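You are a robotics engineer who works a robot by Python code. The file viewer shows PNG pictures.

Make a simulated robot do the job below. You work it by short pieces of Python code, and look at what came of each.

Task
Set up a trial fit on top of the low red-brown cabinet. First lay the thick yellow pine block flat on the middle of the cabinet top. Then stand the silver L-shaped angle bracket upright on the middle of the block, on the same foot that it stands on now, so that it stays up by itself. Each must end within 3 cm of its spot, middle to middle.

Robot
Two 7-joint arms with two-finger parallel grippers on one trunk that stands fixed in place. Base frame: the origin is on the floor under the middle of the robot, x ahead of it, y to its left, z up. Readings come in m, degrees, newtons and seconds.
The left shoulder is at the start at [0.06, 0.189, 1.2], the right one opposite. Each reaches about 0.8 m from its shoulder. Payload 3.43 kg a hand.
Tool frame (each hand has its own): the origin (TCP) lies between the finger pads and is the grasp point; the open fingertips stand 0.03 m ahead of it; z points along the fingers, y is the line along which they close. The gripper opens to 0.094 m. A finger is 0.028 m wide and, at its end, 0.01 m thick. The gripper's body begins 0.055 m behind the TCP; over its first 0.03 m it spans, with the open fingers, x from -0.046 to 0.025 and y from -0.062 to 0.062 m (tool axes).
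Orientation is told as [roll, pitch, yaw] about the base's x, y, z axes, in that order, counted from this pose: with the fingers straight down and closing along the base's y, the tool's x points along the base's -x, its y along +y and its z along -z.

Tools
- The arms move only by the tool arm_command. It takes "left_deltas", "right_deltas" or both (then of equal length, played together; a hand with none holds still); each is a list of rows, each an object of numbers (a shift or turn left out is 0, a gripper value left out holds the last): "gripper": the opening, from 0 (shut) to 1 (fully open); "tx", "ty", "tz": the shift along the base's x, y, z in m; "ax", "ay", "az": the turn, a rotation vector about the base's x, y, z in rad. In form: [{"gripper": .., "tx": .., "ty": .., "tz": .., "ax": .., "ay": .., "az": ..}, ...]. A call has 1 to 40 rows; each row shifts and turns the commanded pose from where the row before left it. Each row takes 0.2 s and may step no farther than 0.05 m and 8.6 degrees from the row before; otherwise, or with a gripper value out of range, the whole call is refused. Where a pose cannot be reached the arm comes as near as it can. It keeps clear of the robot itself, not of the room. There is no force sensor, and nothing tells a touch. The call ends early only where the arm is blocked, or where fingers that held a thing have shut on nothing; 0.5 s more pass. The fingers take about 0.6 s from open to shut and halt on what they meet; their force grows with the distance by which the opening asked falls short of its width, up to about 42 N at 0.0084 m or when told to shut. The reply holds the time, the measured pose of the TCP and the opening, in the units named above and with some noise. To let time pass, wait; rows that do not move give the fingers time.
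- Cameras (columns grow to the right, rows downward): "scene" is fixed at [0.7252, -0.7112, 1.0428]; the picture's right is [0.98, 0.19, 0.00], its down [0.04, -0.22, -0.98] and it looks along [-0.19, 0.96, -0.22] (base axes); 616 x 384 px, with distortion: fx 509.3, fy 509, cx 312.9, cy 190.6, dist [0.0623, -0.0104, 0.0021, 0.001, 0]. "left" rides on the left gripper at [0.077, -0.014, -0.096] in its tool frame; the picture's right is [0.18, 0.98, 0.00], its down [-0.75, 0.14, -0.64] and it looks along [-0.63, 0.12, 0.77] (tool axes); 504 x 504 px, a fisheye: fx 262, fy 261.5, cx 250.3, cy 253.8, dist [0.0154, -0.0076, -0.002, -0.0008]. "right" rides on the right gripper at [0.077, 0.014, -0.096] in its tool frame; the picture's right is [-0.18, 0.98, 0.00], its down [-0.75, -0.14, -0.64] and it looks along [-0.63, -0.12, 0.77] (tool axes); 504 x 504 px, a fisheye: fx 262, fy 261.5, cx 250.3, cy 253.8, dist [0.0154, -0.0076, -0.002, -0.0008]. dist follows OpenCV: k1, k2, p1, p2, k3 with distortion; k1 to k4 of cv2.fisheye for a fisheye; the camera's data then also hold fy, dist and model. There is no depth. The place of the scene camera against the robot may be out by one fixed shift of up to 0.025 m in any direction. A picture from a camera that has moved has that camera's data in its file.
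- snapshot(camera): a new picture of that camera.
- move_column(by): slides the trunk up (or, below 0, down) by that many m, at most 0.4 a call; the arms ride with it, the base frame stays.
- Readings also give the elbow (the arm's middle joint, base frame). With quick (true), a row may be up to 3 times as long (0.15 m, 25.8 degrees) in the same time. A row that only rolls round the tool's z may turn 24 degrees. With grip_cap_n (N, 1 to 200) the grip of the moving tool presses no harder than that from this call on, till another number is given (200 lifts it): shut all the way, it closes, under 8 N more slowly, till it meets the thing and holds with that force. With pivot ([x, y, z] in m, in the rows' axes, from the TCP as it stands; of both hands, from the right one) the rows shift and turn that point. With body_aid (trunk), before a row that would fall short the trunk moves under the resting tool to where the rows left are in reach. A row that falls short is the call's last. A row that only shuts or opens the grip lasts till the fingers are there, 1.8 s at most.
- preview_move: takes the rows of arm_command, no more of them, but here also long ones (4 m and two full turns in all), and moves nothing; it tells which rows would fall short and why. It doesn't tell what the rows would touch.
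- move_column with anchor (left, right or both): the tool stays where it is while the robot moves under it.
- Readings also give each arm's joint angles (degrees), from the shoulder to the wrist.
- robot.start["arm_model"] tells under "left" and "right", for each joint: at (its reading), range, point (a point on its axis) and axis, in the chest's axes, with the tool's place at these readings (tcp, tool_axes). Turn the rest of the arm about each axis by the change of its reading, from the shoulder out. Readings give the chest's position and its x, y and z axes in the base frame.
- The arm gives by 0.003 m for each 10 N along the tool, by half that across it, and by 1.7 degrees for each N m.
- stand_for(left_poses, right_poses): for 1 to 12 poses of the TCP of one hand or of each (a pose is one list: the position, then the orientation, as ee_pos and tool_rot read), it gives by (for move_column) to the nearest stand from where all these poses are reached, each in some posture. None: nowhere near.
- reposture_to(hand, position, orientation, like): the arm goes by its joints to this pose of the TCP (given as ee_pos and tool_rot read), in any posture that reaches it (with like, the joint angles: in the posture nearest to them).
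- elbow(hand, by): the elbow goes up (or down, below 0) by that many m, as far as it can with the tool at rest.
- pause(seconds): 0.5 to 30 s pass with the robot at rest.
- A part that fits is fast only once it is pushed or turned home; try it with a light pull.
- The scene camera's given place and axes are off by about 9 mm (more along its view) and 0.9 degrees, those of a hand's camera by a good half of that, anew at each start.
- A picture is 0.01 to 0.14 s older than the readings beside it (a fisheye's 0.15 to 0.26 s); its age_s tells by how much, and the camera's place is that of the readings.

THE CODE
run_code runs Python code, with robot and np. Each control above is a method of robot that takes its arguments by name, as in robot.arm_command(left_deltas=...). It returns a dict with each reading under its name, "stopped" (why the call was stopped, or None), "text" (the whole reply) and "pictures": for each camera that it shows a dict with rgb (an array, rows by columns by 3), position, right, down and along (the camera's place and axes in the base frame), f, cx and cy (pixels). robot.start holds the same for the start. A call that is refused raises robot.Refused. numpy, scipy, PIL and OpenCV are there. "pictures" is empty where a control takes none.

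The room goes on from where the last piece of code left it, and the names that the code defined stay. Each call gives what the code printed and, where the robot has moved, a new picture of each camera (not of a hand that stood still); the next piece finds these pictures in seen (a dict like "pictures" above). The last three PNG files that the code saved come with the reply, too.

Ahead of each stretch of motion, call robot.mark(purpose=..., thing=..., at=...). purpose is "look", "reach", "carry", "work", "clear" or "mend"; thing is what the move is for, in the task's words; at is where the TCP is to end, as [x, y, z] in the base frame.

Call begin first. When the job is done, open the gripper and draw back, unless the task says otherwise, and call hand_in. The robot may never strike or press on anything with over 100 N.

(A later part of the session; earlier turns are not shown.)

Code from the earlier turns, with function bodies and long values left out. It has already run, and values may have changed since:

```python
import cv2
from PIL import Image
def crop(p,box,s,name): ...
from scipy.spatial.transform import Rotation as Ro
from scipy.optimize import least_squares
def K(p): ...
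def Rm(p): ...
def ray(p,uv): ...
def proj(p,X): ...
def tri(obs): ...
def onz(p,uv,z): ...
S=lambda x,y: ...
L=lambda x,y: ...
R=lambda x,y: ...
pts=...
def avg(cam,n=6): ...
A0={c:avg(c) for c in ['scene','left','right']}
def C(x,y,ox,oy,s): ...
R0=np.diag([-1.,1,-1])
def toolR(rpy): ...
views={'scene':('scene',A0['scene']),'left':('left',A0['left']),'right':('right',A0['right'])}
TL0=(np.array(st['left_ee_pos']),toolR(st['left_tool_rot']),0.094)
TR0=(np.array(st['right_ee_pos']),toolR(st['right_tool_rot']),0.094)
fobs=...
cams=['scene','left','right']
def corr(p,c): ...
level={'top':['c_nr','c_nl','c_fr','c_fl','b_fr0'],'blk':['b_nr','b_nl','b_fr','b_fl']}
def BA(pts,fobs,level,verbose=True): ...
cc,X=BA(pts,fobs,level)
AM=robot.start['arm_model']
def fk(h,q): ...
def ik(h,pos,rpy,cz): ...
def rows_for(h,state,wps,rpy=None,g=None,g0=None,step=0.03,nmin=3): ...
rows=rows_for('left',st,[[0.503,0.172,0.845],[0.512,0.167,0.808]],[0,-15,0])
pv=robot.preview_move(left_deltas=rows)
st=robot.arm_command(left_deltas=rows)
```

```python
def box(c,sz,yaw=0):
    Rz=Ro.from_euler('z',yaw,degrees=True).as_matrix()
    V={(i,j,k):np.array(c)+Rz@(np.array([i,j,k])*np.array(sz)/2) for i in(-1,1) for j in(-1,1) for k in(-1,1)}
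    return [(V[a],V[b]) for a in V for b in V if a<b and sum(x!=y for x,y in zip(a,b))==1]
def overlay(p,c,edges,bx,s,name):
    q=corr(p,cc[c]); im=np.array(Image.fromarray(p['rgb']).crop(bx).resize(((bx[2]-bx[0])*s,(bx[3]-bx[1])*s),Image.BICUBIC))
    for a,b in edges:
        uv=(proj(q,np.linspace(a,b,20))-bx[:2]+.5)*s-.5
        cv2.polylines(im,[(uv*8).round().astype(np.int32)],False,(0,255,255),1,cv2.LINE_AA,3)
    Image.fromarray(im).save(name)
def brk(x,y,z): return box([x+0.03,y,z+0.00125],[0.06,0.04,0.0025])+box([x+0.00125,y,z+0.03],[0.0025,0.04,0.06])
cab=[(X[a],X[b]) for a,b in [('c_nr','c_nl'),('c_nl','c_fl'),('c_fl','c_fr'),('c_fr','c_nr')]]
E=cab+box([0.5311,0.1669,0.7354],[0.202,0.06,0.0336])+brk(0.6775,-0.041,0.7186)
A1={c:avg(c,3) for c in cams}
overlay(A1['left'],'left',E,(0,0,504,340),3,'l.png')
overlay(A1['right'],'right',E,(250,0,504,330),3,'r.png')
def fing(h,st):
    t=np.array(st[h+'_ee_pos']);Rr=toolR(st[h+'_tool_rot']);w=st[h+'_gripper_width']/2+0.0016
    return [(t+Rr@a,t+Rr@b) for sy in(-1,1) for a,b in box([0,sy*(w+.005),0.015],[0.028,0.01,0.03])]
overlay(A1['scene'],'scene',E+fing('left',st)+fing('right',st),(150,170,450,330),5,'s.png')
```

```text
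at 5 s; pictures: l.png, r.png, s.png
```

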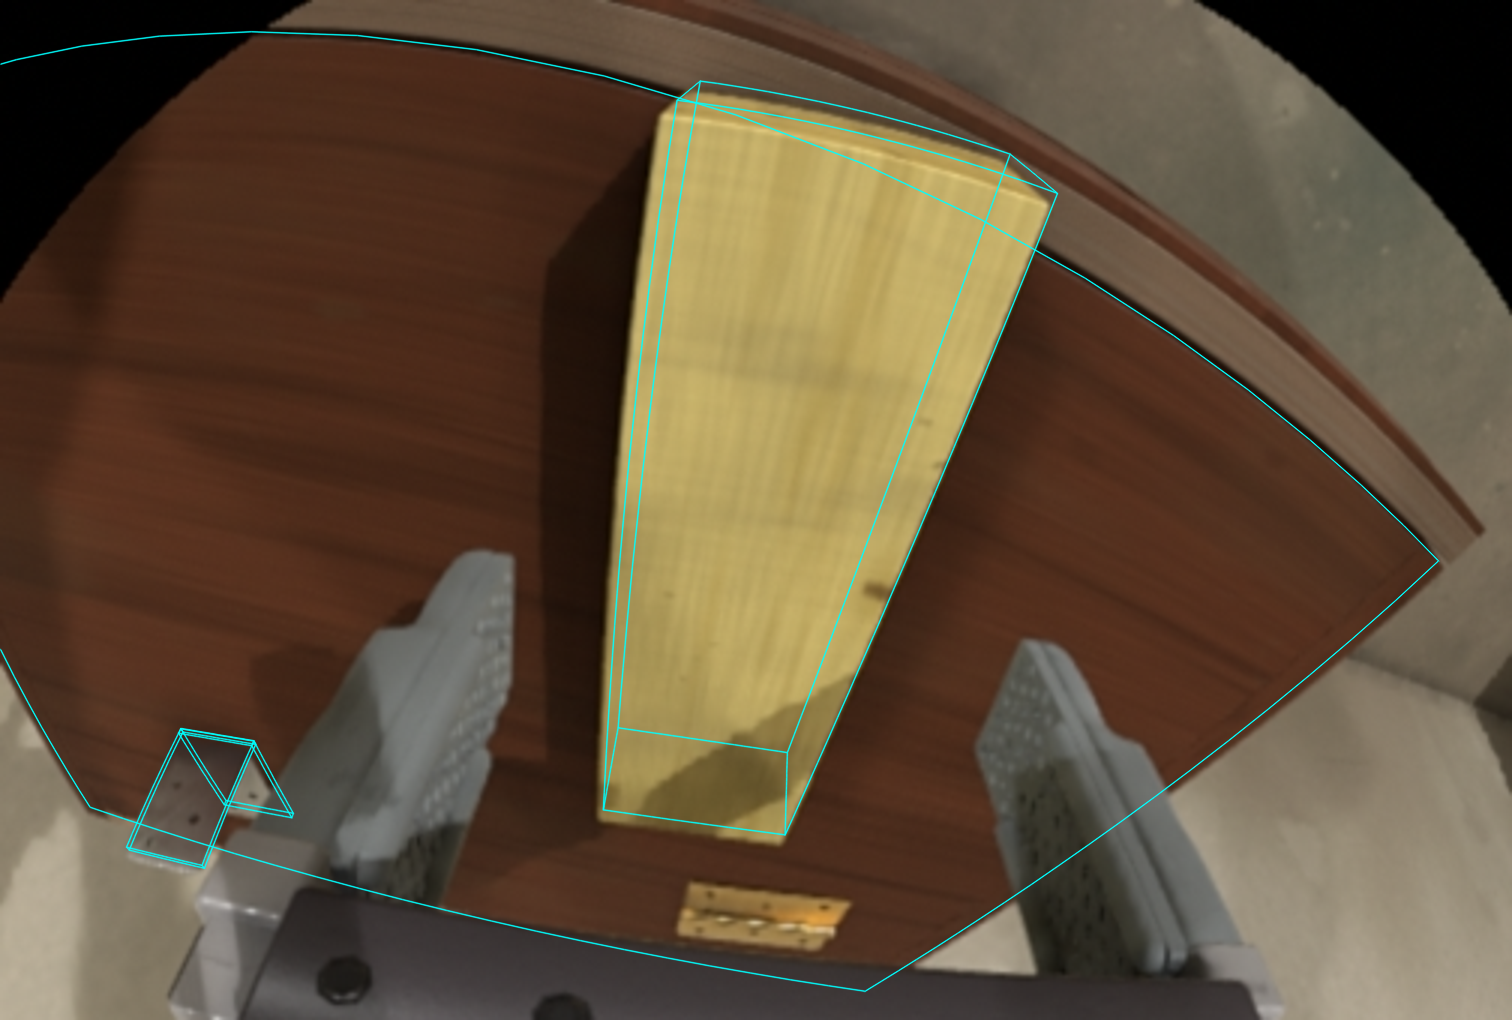

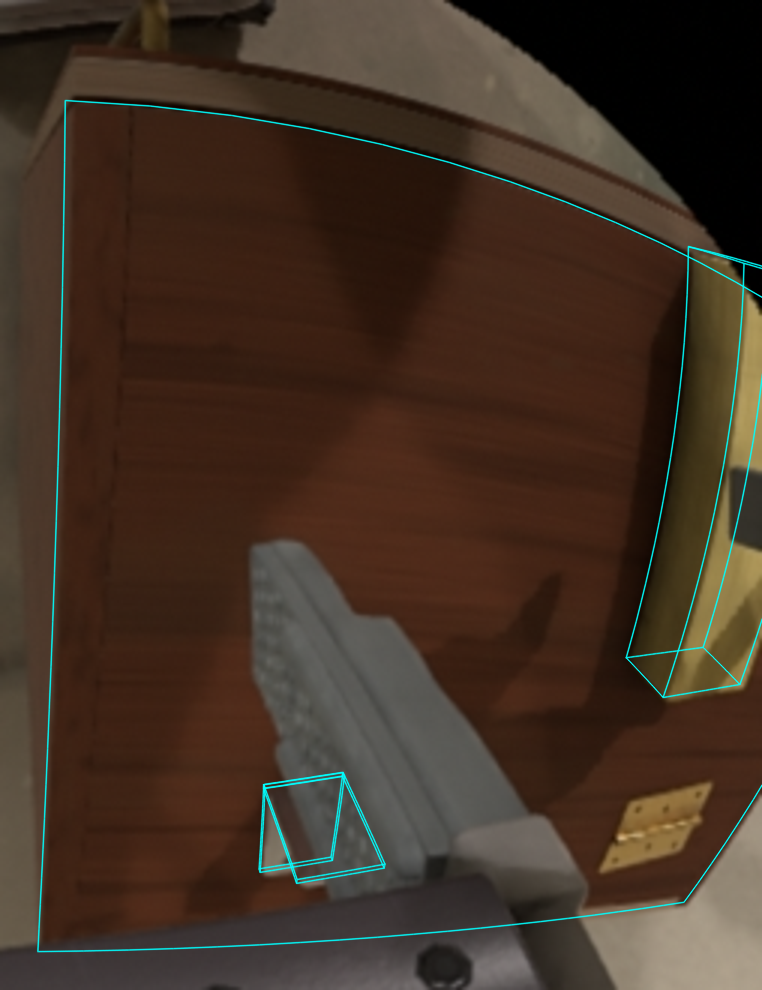

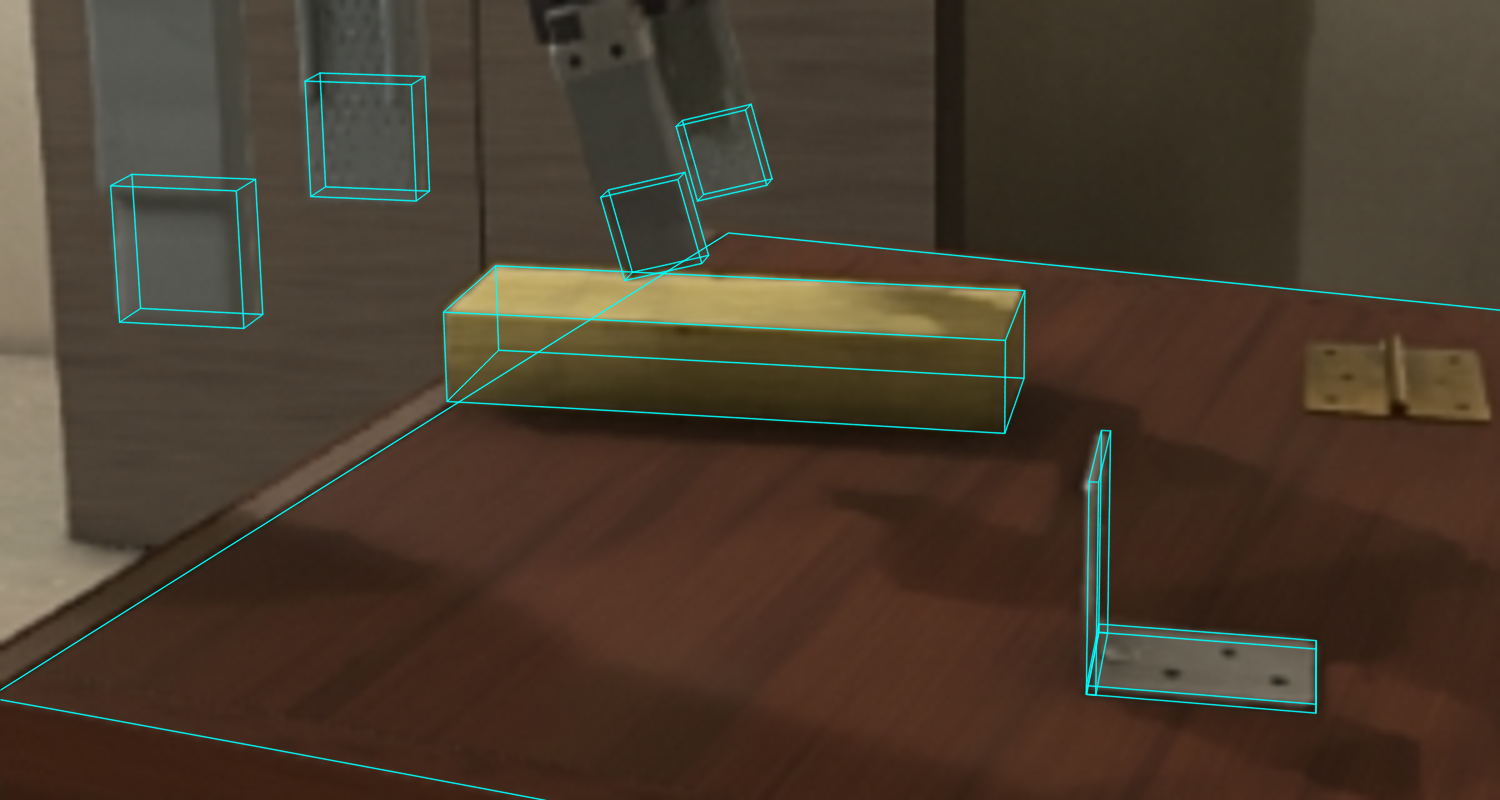

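```python
views['l1']=('left',A1['left']); views['r1']=('right',A1['right'])
for n,(x,y) in {'b_nr':(660,113),'b_nl':(1050,204),'b_fr':(597,821),'b_fl':(783,846),'c_nl':(1444,566),'d_nl':(1485,533),'h_nr':(689,882),'h_nl':(852,902),'h_fr':(676,932),'h_fl':(822,951),'k_top_r':(126,858),'k_heel_r':(180,736),'k_heel_l':(254,746)}.items():
    pts[n].append(('l1',C(x,y,0,0,3)))
for n,(x,y) in {'c_nr':(71,104),'d_nr':(73,50),'c_fl':(689,904),'b_fr':(667,702),'b_fl':(745,689),'b_fr0':(630,660),'h_nr':(628,797),'h_nl':(715,781),'h_fr':(599,873),'h_fl':(677,857)}.items():
    pts[n].append(('r1',C(x,y,250,0,3)))
cc,X=BA(pts,fobs,level)
print('centre',np.mean([X[n] for n in ['c_nr','c_nl','c_fr','c_fl']],0),np.mean([X[n] for n in ['d_nr','d_nl','c_fr','c_fl']],0))
print('block',np.mean([X[n] for n in level['blk']],0))
```

```text
rms 0.9322944994603621 max 4.746461143907368
{'scene': array([0.0039, 0.0143, 0.0263, 0.0042, 0.0027, 0.0047]), 'left': array([-0.0016, -0.0008, -0.0002, -0.0066, -0.0039, -0.0022]), 'right': array([ 0.0024, -0.0009,  0.0005, -0.0027, -0.0001,  0.0037])} [-0.0004  0.0011 -0.0014]
c_nr [ 0.3901 -0.1102  0.7239] [0.0007 0.0006 0.0013]
c_nl [0.4801 0.3716 0.7243] [0.0009 0.0011 0.0013]
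d_nr [ 0.3722 -0.1065  0.723 ] [0.0007 0.0006 0.0015]
d_nl [0.4619 0.3766 0.7244] [0.0009 0.0012 0.0015]
c_fr [ 0.7797 -0.1837  0.7248] [0.0011 0.0011 0.0013]
c_fl [0.8706 0.3008 0.7245] [0.0014 0.0015 0.0012]
b_nr [0.4322 0.1357 0.7574] [0.0006 0.0005 0.0012]
b_nl [0.4321 0.1949 0.7574] [0.0007 0.0005 0.0012]
b_fr [0.6323 0.1352 0.7579] [0.0008 0.0006 0.0012]
b_fl [0.6313 0.1957 0.7581] [0.0009 0.0006 0.0012]
b_fr0 [0.631  0.1359 0.7245] [0.0009 0.0011 0.0013]
h_nr [0.7323 0.1733 0.7257] [0.001  0.0008 0.0012]
h_nl [0.7318 0.2496 0.727 ] [0.0011 0.0009 0.0012]
h_fr [0.7944 0.1734 0.7273] [0.0011 0.0009 0.0012]
h_fl [0.7954 0.2505 0.7273] [0.0012 0.0011 0.0012]
k_heel_r [ 0.6776 -0.0598  0.7249] [0.0009 0.0009 0.0012]
k_toe_r [ 0.7346 -0.0607  0.7274] [0.001  0.0012 0.0014]
k_top_r [ 0.6762 -0.059   0.7843] [0.0009 0.0008 0.0013]
k_top_l [ 0.6773 -0.0222  0.7832] [0.0009 0.0012 0.0013]
k_toe_l [ 0.7353 -0.0208  0.7273] [0.001  0.0013 0.0013]
k_heel_l [ 0.6773 -0.0197  0.7253] [0.001  0.0009 0.0013]
centre [0.6301 0.0946 0.7244] [0.6211 0.0968 0.7242]
block [0.532  0.1654 0.7577]
at 5 s; pictures: none, as the robot has not moved
```

```python
G=[0.527,0.1655,0.7615]
robot.mark(purpose='reach',thing='thick yellow pine block',at=G)
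rows=rows_for('left',st,[G],[0,-15,0],nmin=4)+[{'gripper':1.0},{'gripper':0.0}]
st=robot.arm_command(left_deltas=rows,grip_cap_n=30); print(st['text']); stG=st
```

```text
time: 8.1
left_ee_pos: [0.5279, 0.1651, 0.7626]
left_tool_rot: [-0.1, -14.9, -0.3]
left_gripper_width: 0.0593
left_joint angles: [-3.3, 40.0, 25.2, 88.2, -3.5, 11.7, 6.3]
left_elbow: [0.3197, 0.1735, 1.1854]
right_ee_pos: [0.4969, -0.1535, 0.8893]
right_tool_rot: [0.0, 0.1, 0.1]
right_gripper_width: 0.094
right_joint angles: [-4.6, 23.2, 28.7, 79.0, 0.0, 49.1, 4.6]
right_elbow: [0.2696, -0.1747, 1.2449]
left joints allow a turn about the tool's z of: [180.0, -170.0]
trunk travel left (down, up): [-0.602, 0.388]
chest position: [0.0029, 0.0004, 1.0297]
chest axes: [[1.0, 0.0, -0.0019], [0.0, 1.0, 0.0], [0.0019, 0.0, 1.0]]
at 8 s; pictures: scene, left
```

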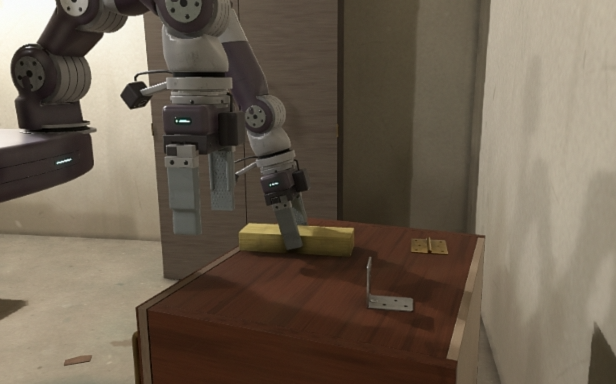

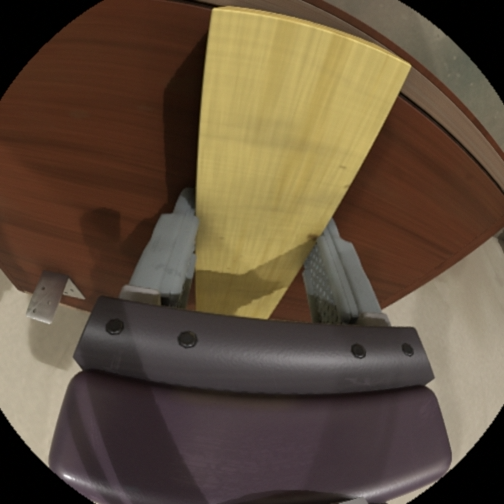

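```python
T=[0.622,0.0955,0.7618]
robot.mark(purpose='carry',thing='thick yellow pine block',at=T)
rows=rows_for('left',st,[[0.528,0.165,0.81],[0.622,0.0955,0.81],T],step=0.025)
pv=robot.preview_move(left_deltas=rows); print(pv['text'])
if 'every row is in reach' in pv['text']:
    st=robot.arm_command(left_deltas=rows); print(st['text'])
    overlay(avg('scene',3),'scene',box([0.626,0.0957,0.741],[0.2,0.06,0.0333]),(230,170,450,330),6,'s.png')
```

```text
every row is in reach
time: 10.7
left_ee_pos: [0.6238, 0.0953, 0.7866]
left_tool_rot: [0.2, -14.8, -0.2]
left_gripper_width: 0.0259
left_joint angles: [-10.4, 56.3, 12.6, 63.3, -5.2, 33.1, 14.3]
left_elbow: [0.3472, 0.1353, 1.1421]
right_ee_pos: [0.4978, -0.156, 0.889]
right_tool_rot: [0.0, 0.2, 0.1]
right_gripper_width: 0.094
right_joint angles: [-4.6, 23.2, 28.6, 79.0, 0.0, 49.2, 4.6]
right_elbow: [0.2696, -0.1747, 1.2449]
left joints allow a turn about the tool's z of: [180.0, -150.0]
trunk travel left (down, up): [-0.602, 0.388]
chest position: [0.0032, 0.0002, 1.029]
chest axes: [[1.0, -0.0002, -0.0029], [0.0002, 1.0, 0.0004], [0.0029, -0.0004, 1.0]]
stopped in row 11 (left hand): the held thing left the tool; the commanded pose is now the measured one
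at 12 s; pictures: scene, left, s.png
```

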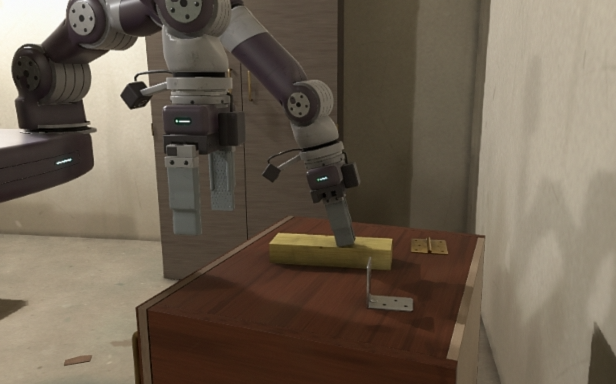

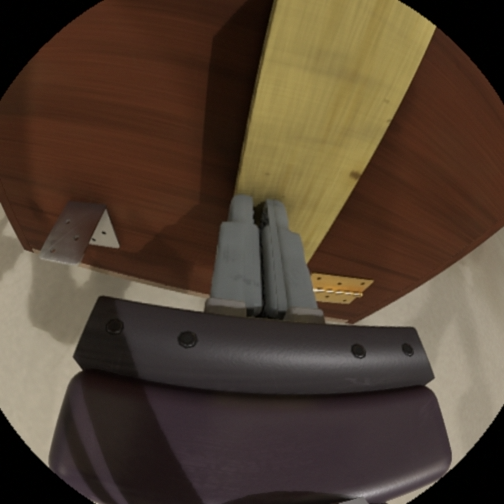

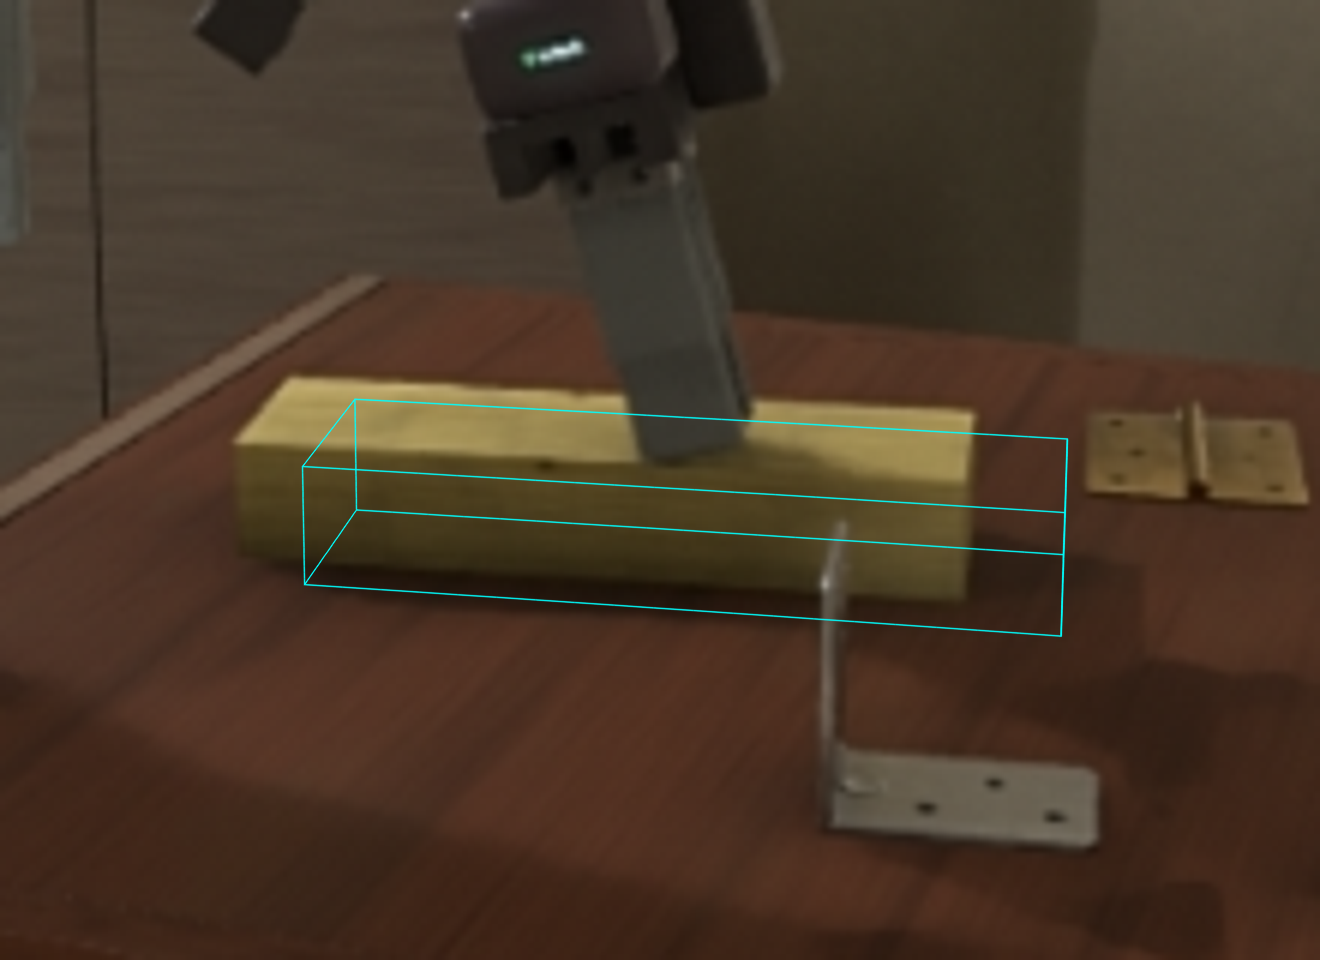

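```python
r=robot.snapshot(camera='left'); print(r['text']); print(r.keys())
A2={c:avg(c,3) for c in cams}
print(A2['left']['position'],A2['left']['along'])
t=np.array(st['left_ee_pos'])+toolR(st['left_tool_rot'])@[0.077,-0.014,-0.096]; print(t)
q=corr(A2['scene'],cc['scene'])
B=np.array([onz(q,C(x,y,230,170,6),0.7577) for x,y in [(234,442),(290,377),(975,411),(968,481)]]);print(B,B.mean(0))
q=corr(A2['left'],cc['left'])
for uv in [(276,2),(236,190),(435,30),(310,260)]: print(onz(q,uv,0.7577))
E=box([*B.mean(0)[:2],0.741],[0.2,0.06,0.0333],1)+brk(0.676,-0.0405,0.7244)
overlay(A2['left'],'left',E,(0,0,504,340),3,'l.png')
crop(A2['right'],(384,80,504,300),6,'r.png')
crop(stG['pictures']['left'] if stG['pictures'] else A2['left'],(100,150,420,340),4,'g.png')
```

```text
taken
dict_keys(['stopped', 'text', 'taken', 'pictures'])
[0.5217 0.0831 0.8594] [ 0.8095  0.1156 -0.5755]
[0.5248 0.0813 0.8597]
[[0.5027 0.082  0.7577]
 [0.5026 0.1427 0.7577]
 [0.7005 0.1456 0.7577]
 [0.701  0.0851 0.7577]] [0.6017 0.1138 0.7577]
[0.5211 0.0844 0.7577]
[0.6114 0.0844 0.7577]
[0.5074 0.1422 0.7577]
[0.663  0.1434 0.7577]
at 12 s; pictures: l.png, r.png, g.png
```

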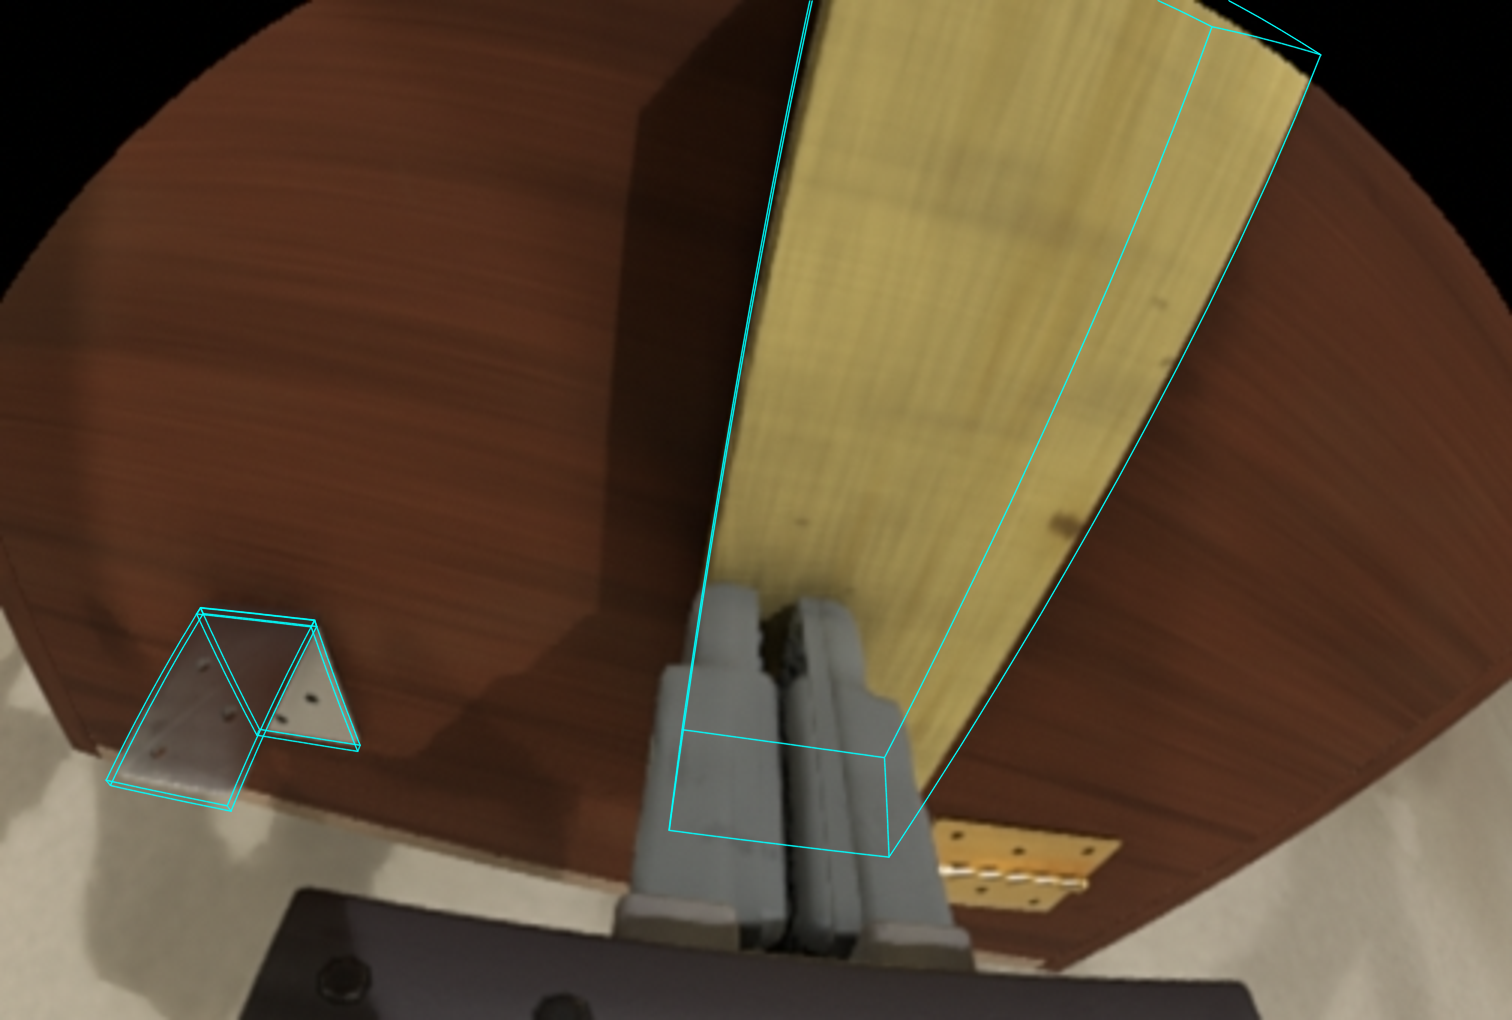

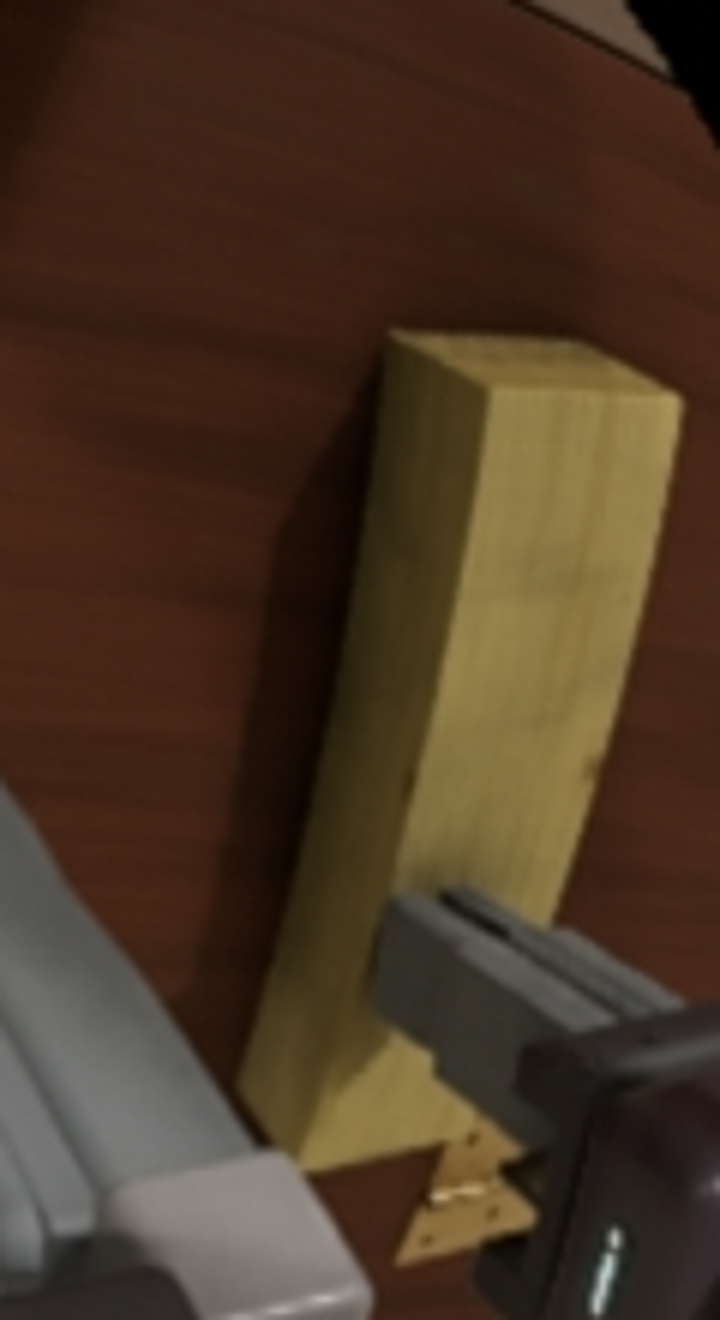

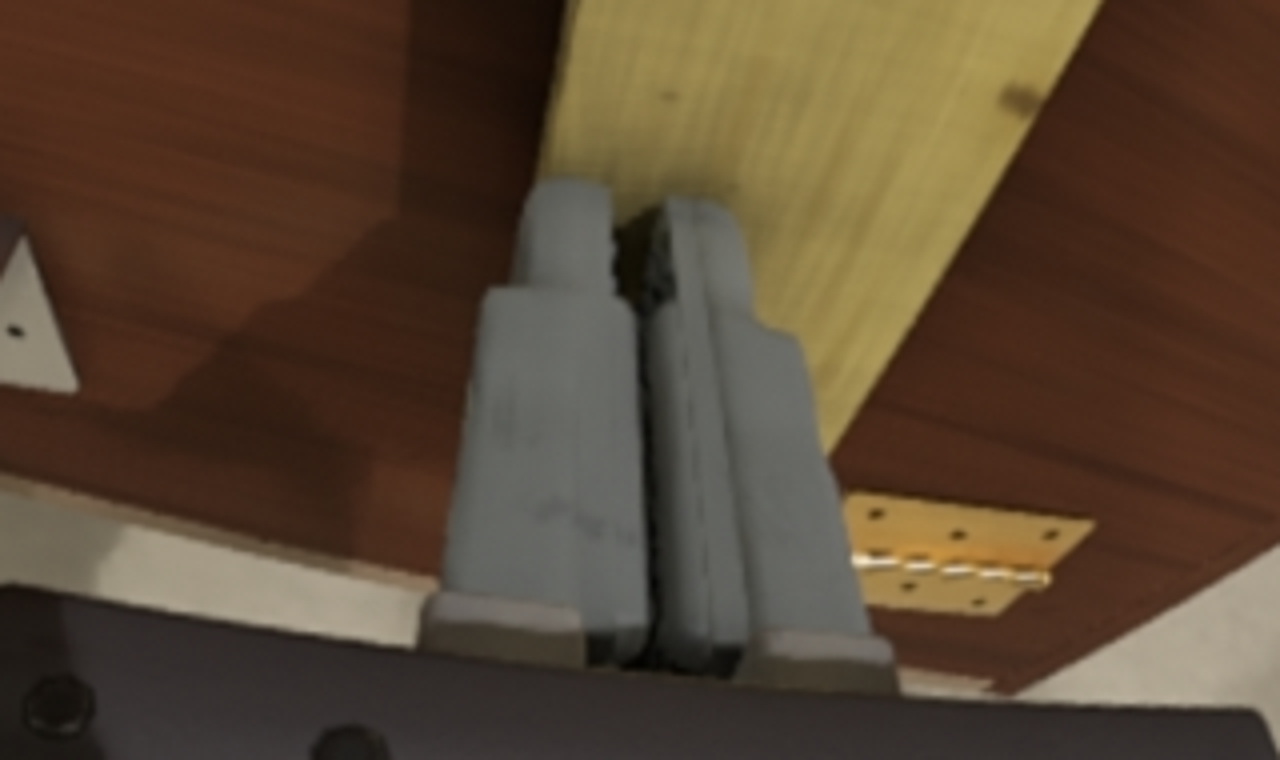

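```python
G=[0.601,0.1138,0.755]
robot.mark(purpose='mend',thing='thick yellow pine block',at=G)
mid=[0.599,0.1138,0.803]
r1=rows_for('left',st,[[0.619,0.098,0.806],mid],[0,-5,0.5],nmin=5)
for i,r in enumerate(r1): r['gripper']=0.0 if i==0 else 1.0
r2=rows_for('left',{'left_ee_pos':mid,'left_tool_rot':[0,-5,0.5]},[G],nmin=5)
pv=robot.preview_move(left_deltas=r1+r2+[{'tx':0.025,'ty':-0.018}]); print(pv['text'])
if 'every row is in reach' in pv['text']:
    st=robot.arm_command(left_deltas=r1+r2,grip_cap_n=200); print(st['text'])
    A3={c:avg(c,3) for c in cams}
    crop(A3['scene'],(260,200,400,290),9,'s.png');crop(A3['right'],(384,110,504,290),7,'r.png');crop(A3['left'],(100,150,420,340),4,'l.png')
```

```text
every row is in reach
time: 14.0
left_ee_pos: [0.5972, 0.1142, 0.7552]
left_tool_rot: [-0.4, -5.5, 0.2]
left_gripper_width: 0.0937
left_joint angles: [-8.1, 61.0, 11.8, 60.5, -0.8, 41.1, 9.0]
left_elbow: [0.3578, 0.1458, 1.1192]
right_ee_pos: [0.4954, -0.1544, 0.8903]
right_tool_rot: [0.0, 0.1, 0.1]
right_gripper_width: 0.094
right_joint angles: [-4.6, 23.1, 28.7, 79.1, 0.0, 49.1, 4.6]
right_elbow: [0.2696, -0.1747, 1.2449]
left joints allow a turn about the tool's z of: [180.0, -160.0]
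trunk travel left (down, up): [-0.602, 0.388]
chest position: [0.0028, -0.0003, 1.0297]
chest axes: [[1.0, 0.0, -0.0024], [0.0, 1.0, 0.0001], [0.0024, -0.0001, 1.0]]
at 14 s; pictures: scene, left, s.png, r.png, l.png
```

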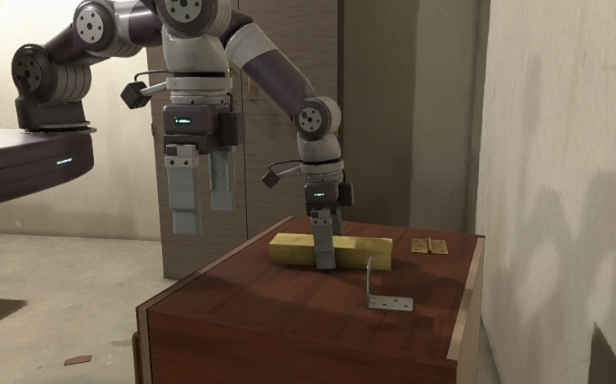

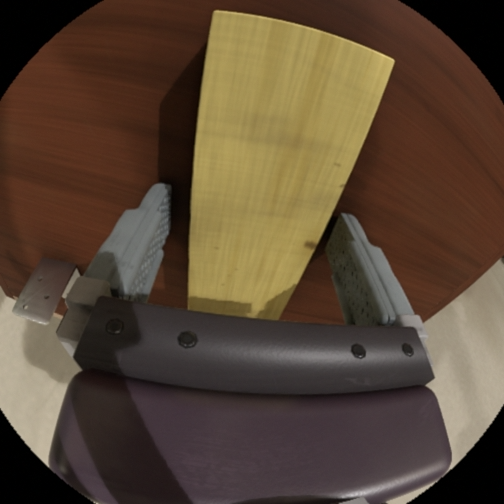

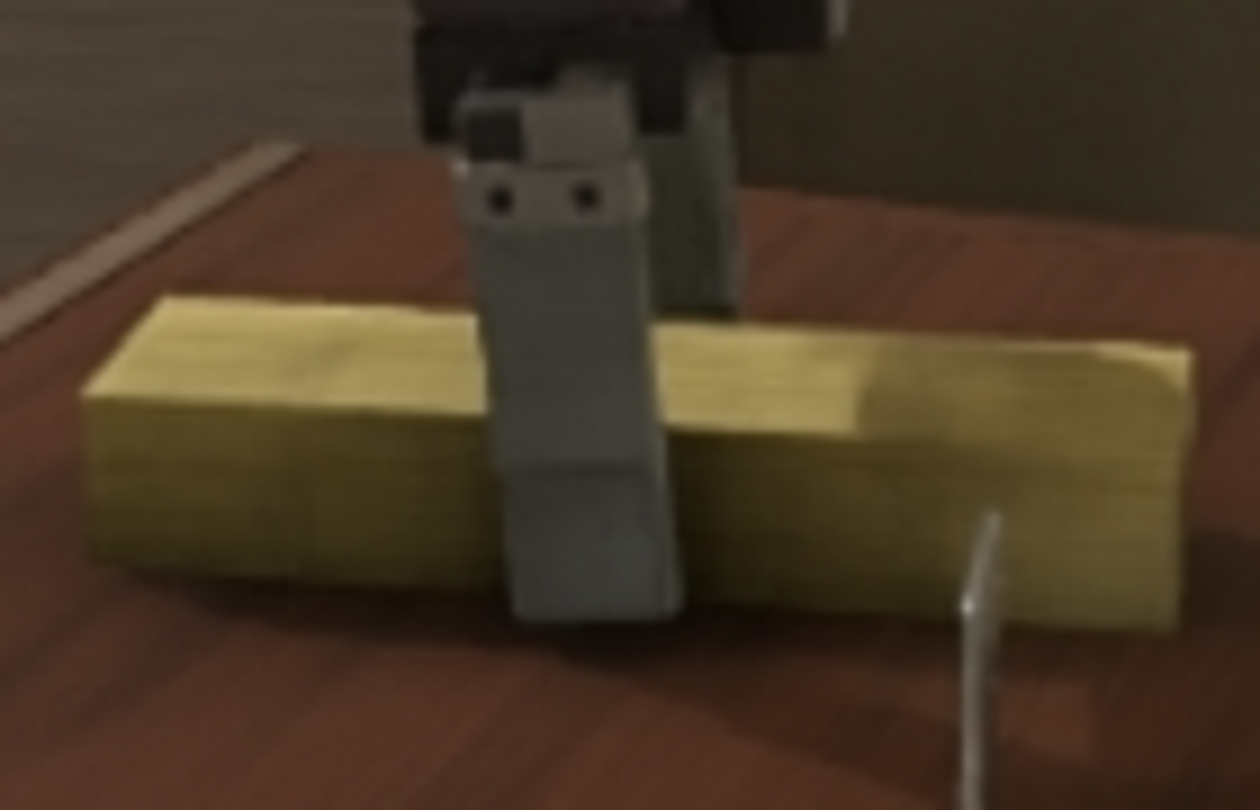

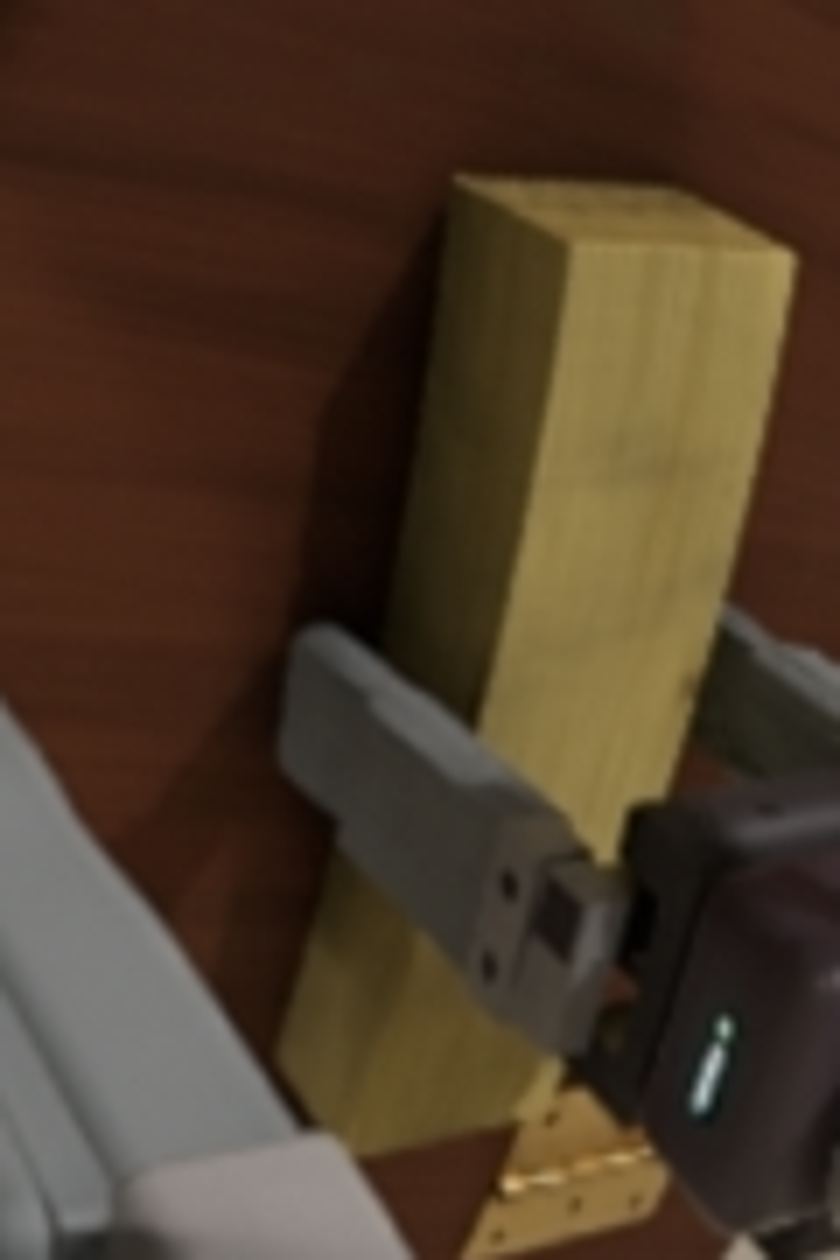

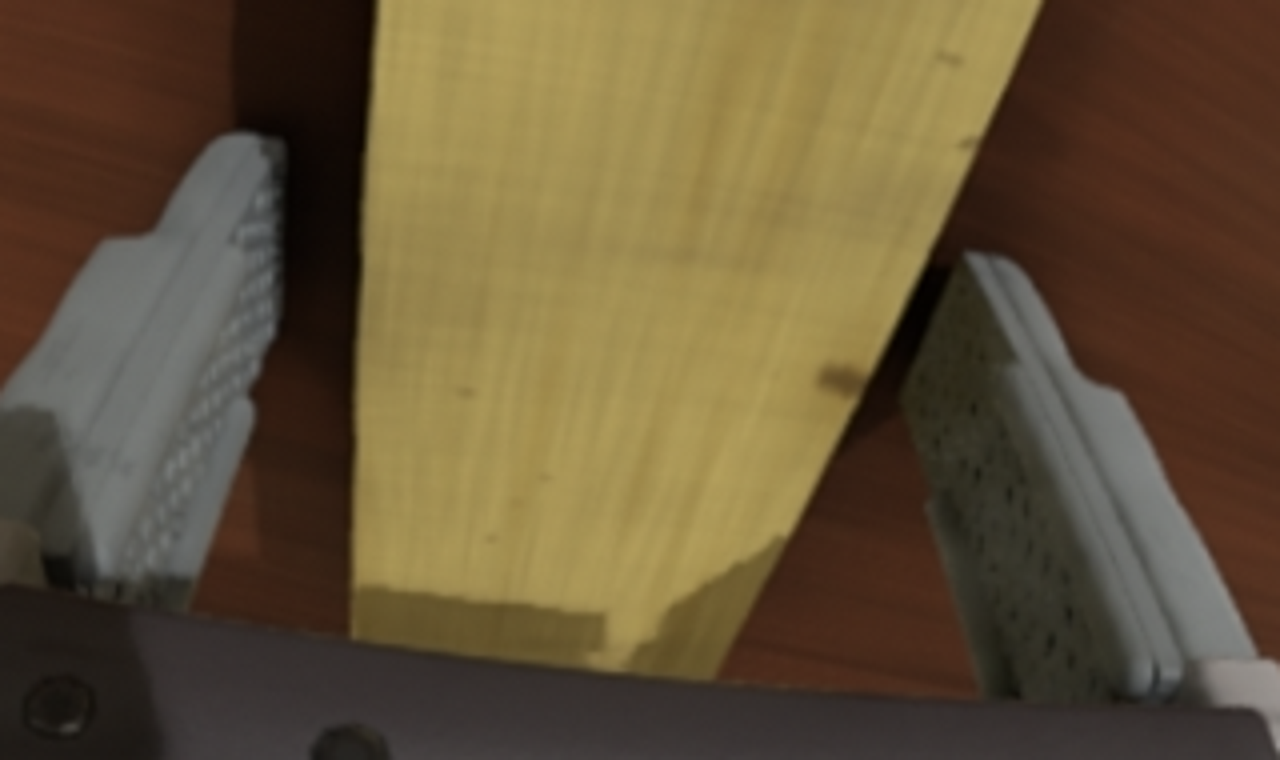

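```python
robot.mark(purpose='mend',thing='thick yellow pine block',at=[0.600,0.114,0.7527])
st=robot.arm_command(left_deltas=[{'tx':0.002,'tz':-0.0025,'gripper':0.85},{'gripper':0.0}]); print(st['text'])
A4={c:avg(c,3) for c in cams}
crop(A4['scene'],(260,200,400,290),9,'s.png');crop(A4['right'],(384,110,504,290),7,'r.png');crop(A4['left'],(100,150,420,340),4,'l.png')
```

```text
time: 15.3
left_ee_pos: [0.5995, 0.1144, 0.752]
left_tool_rot: [-0.3, -5.4, 0.2]
left_gripper_width: 0.0639
left_joint angles: [-8.1, 62.0, 11.4, 59.5, -0.9, 41.6, 9.1]
left_elbow: [0.359, 0.1449, 1.118]
right_ee_pos: [0.4954, -0.1543, 0.8903]
right_tool_rot: [0.0, 0.1, 0.1]
right_gripper_width: 0.094
right_joint angles: [-4.6, 23.1, 28.7, 79.1, 0.0, 49.1, 4.6]
right_elbow: [0.2696, -0.1747, 1.2449]
left joints allow a turn about the tool's z of: [180.0, -160.0]
trunk travel left (down, up): [-0.602, 0.388]
chest position: [0.0028, -0.0003, 1.0297]
chest axes: [[1.0, 0.0, -0.0024], [0.0, 1.0, 0.0001], [0.0024, -0.0001, 1.0]]
at 15 s; pictures: scene, left, s.png, r.png, l.png
```

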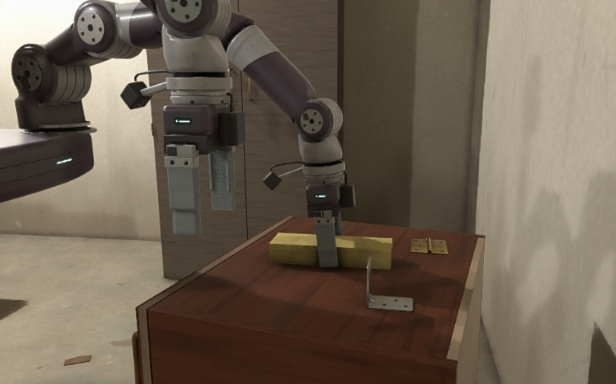

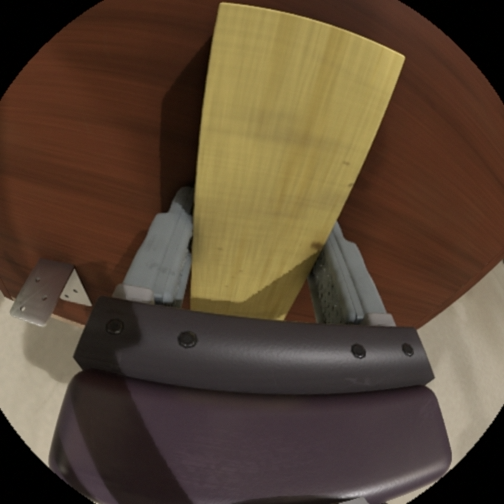

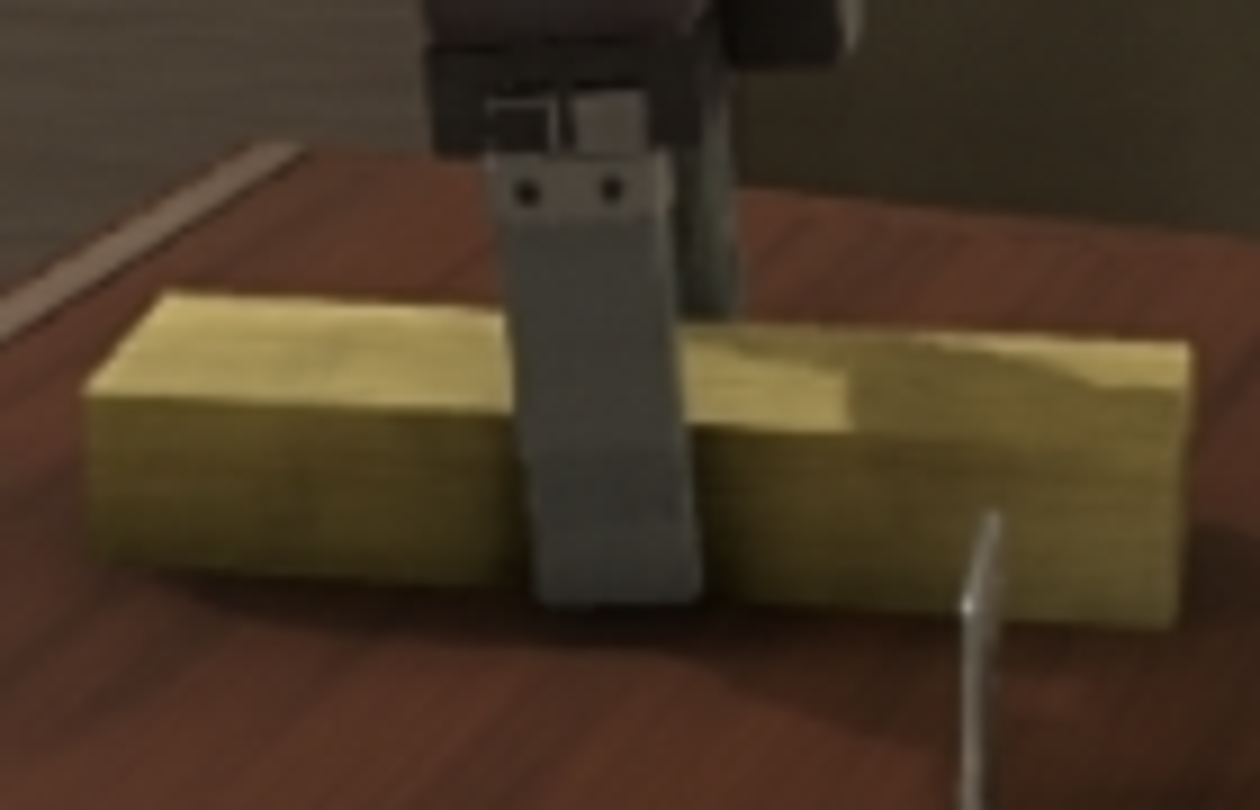

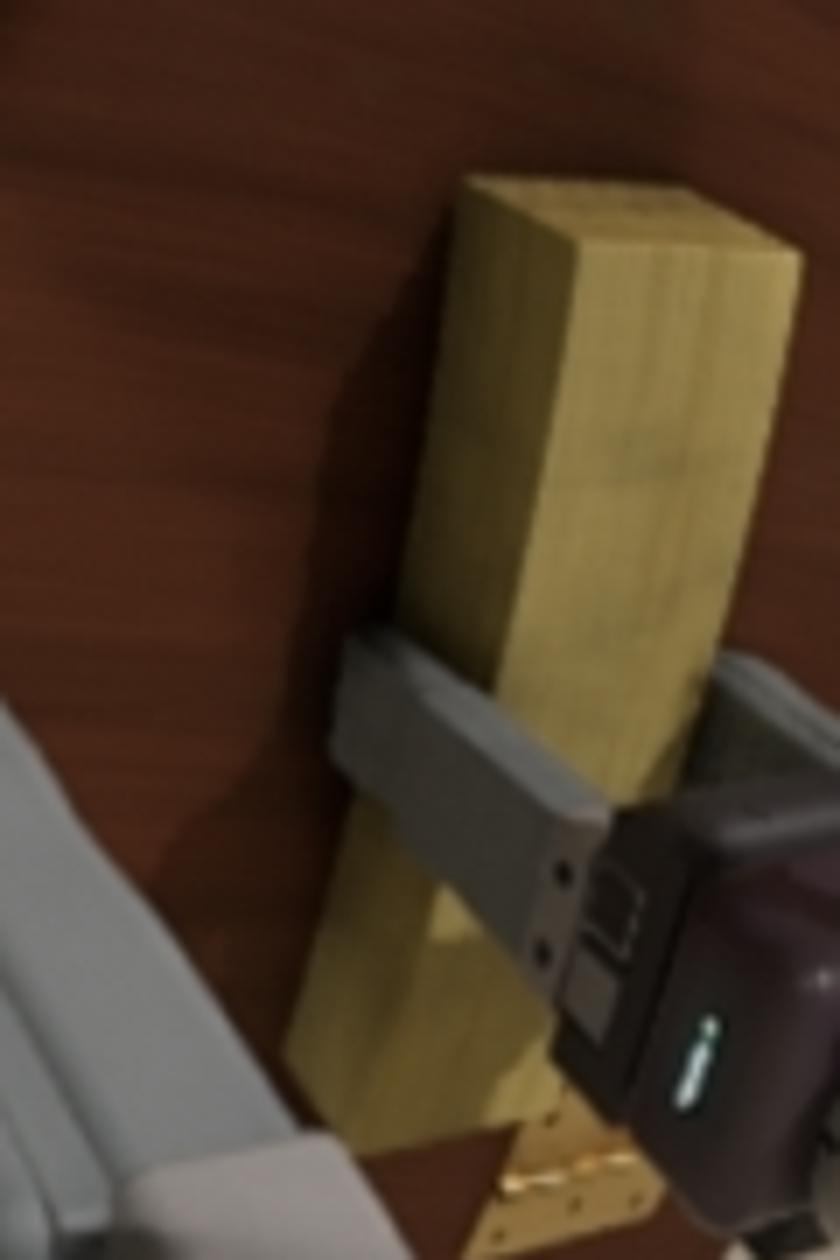

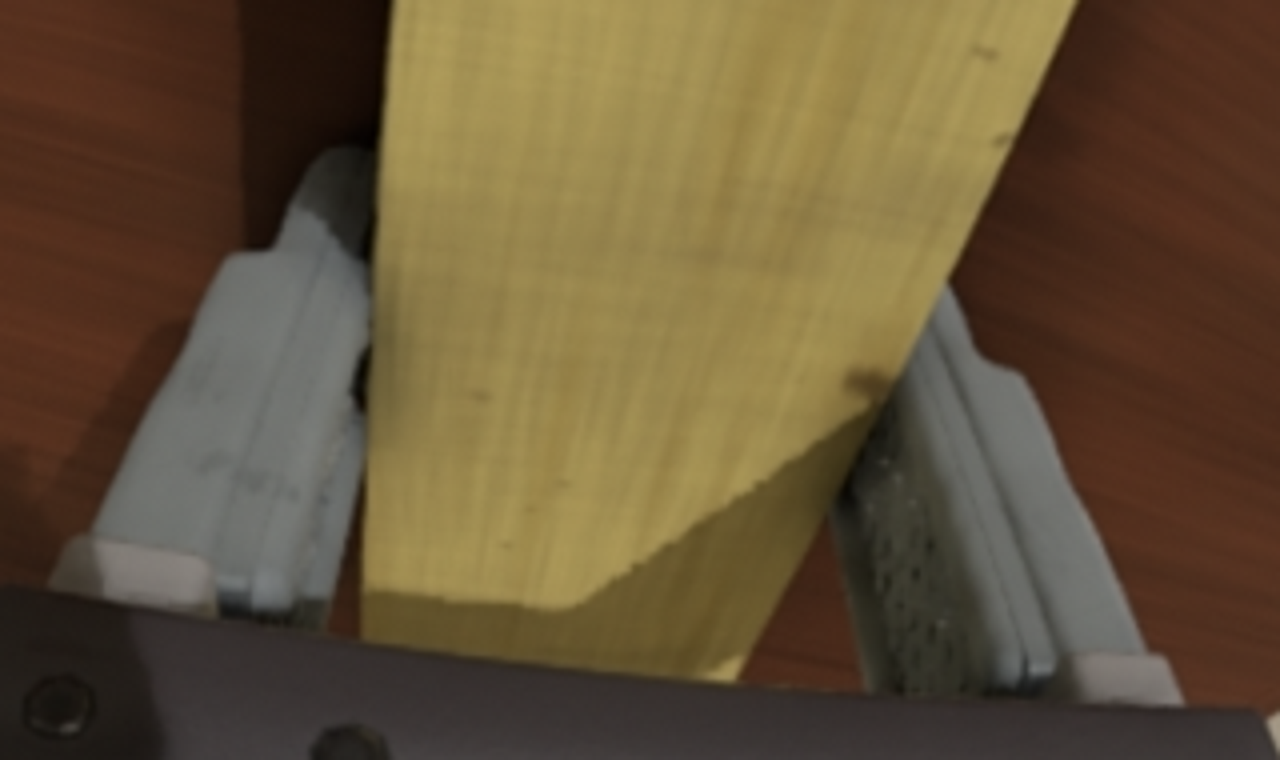

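```python
p=np.array(st['left_ee_pos']); T=p+[0.0243,-0.019,-0.0003]
robot.mark(purpose='carry',thing='thick yellow pine block',at=T.tolist())
rows=rows_for('left',st,[p+[0,0,0.009],T+[0,0,0.009],T],nmin=7)
pv=robot.preview_move(left_deltas=rows); print(pv['text'])
if 'every row is in reach' in pv['text']:
    st=robot.arm_command(left_deltas=rows); print(st['text'])
    overlay(avg('scene',3),'scene',box([0.626,0.0957,0.741],[0.2,0.06,0.0333]),(230,170,450,330),6,'s.png')
```

```text
every row is in reach
time: 17.1
left_ee_pos: [0.6254, 0.0946, 0.7516]
left_tool_rot: [-0.3, -5.3, 0.3]
left_gripper_width: 0.064
left_joint angles: [-9.7, 70.1, 6.3, 49.2, -1.0, 48.9, 10.6]
left_elbow: [0.3661, 0.1356, 1.0877]
right_ee_pos: [0.4955, -0.1544, 0.8903]
right_tool_rot: [0.0, 0.1, 0.1]
right_gripper_width: 0.094
right_joint angles: [-4.6, 23.0, 28.7, 79.2, 0.0, 49.1, 4.6]
right_elbow: [0.2685, -0.17, 1.2478]
left joints allow a turn about the tool's z of: [180.0, -160.0]
trunk travel left (down, up): [-0.602, 0.388]
chest position: [0.003, -0.0003, 1.0297]
chest axes: [[1.0, 0.0, -0.0027], [0.0, 1.0, 0.0001], [0.0027, -0.0001, 1.0]]
at 17 s; pictures: scene, left, s.png
```

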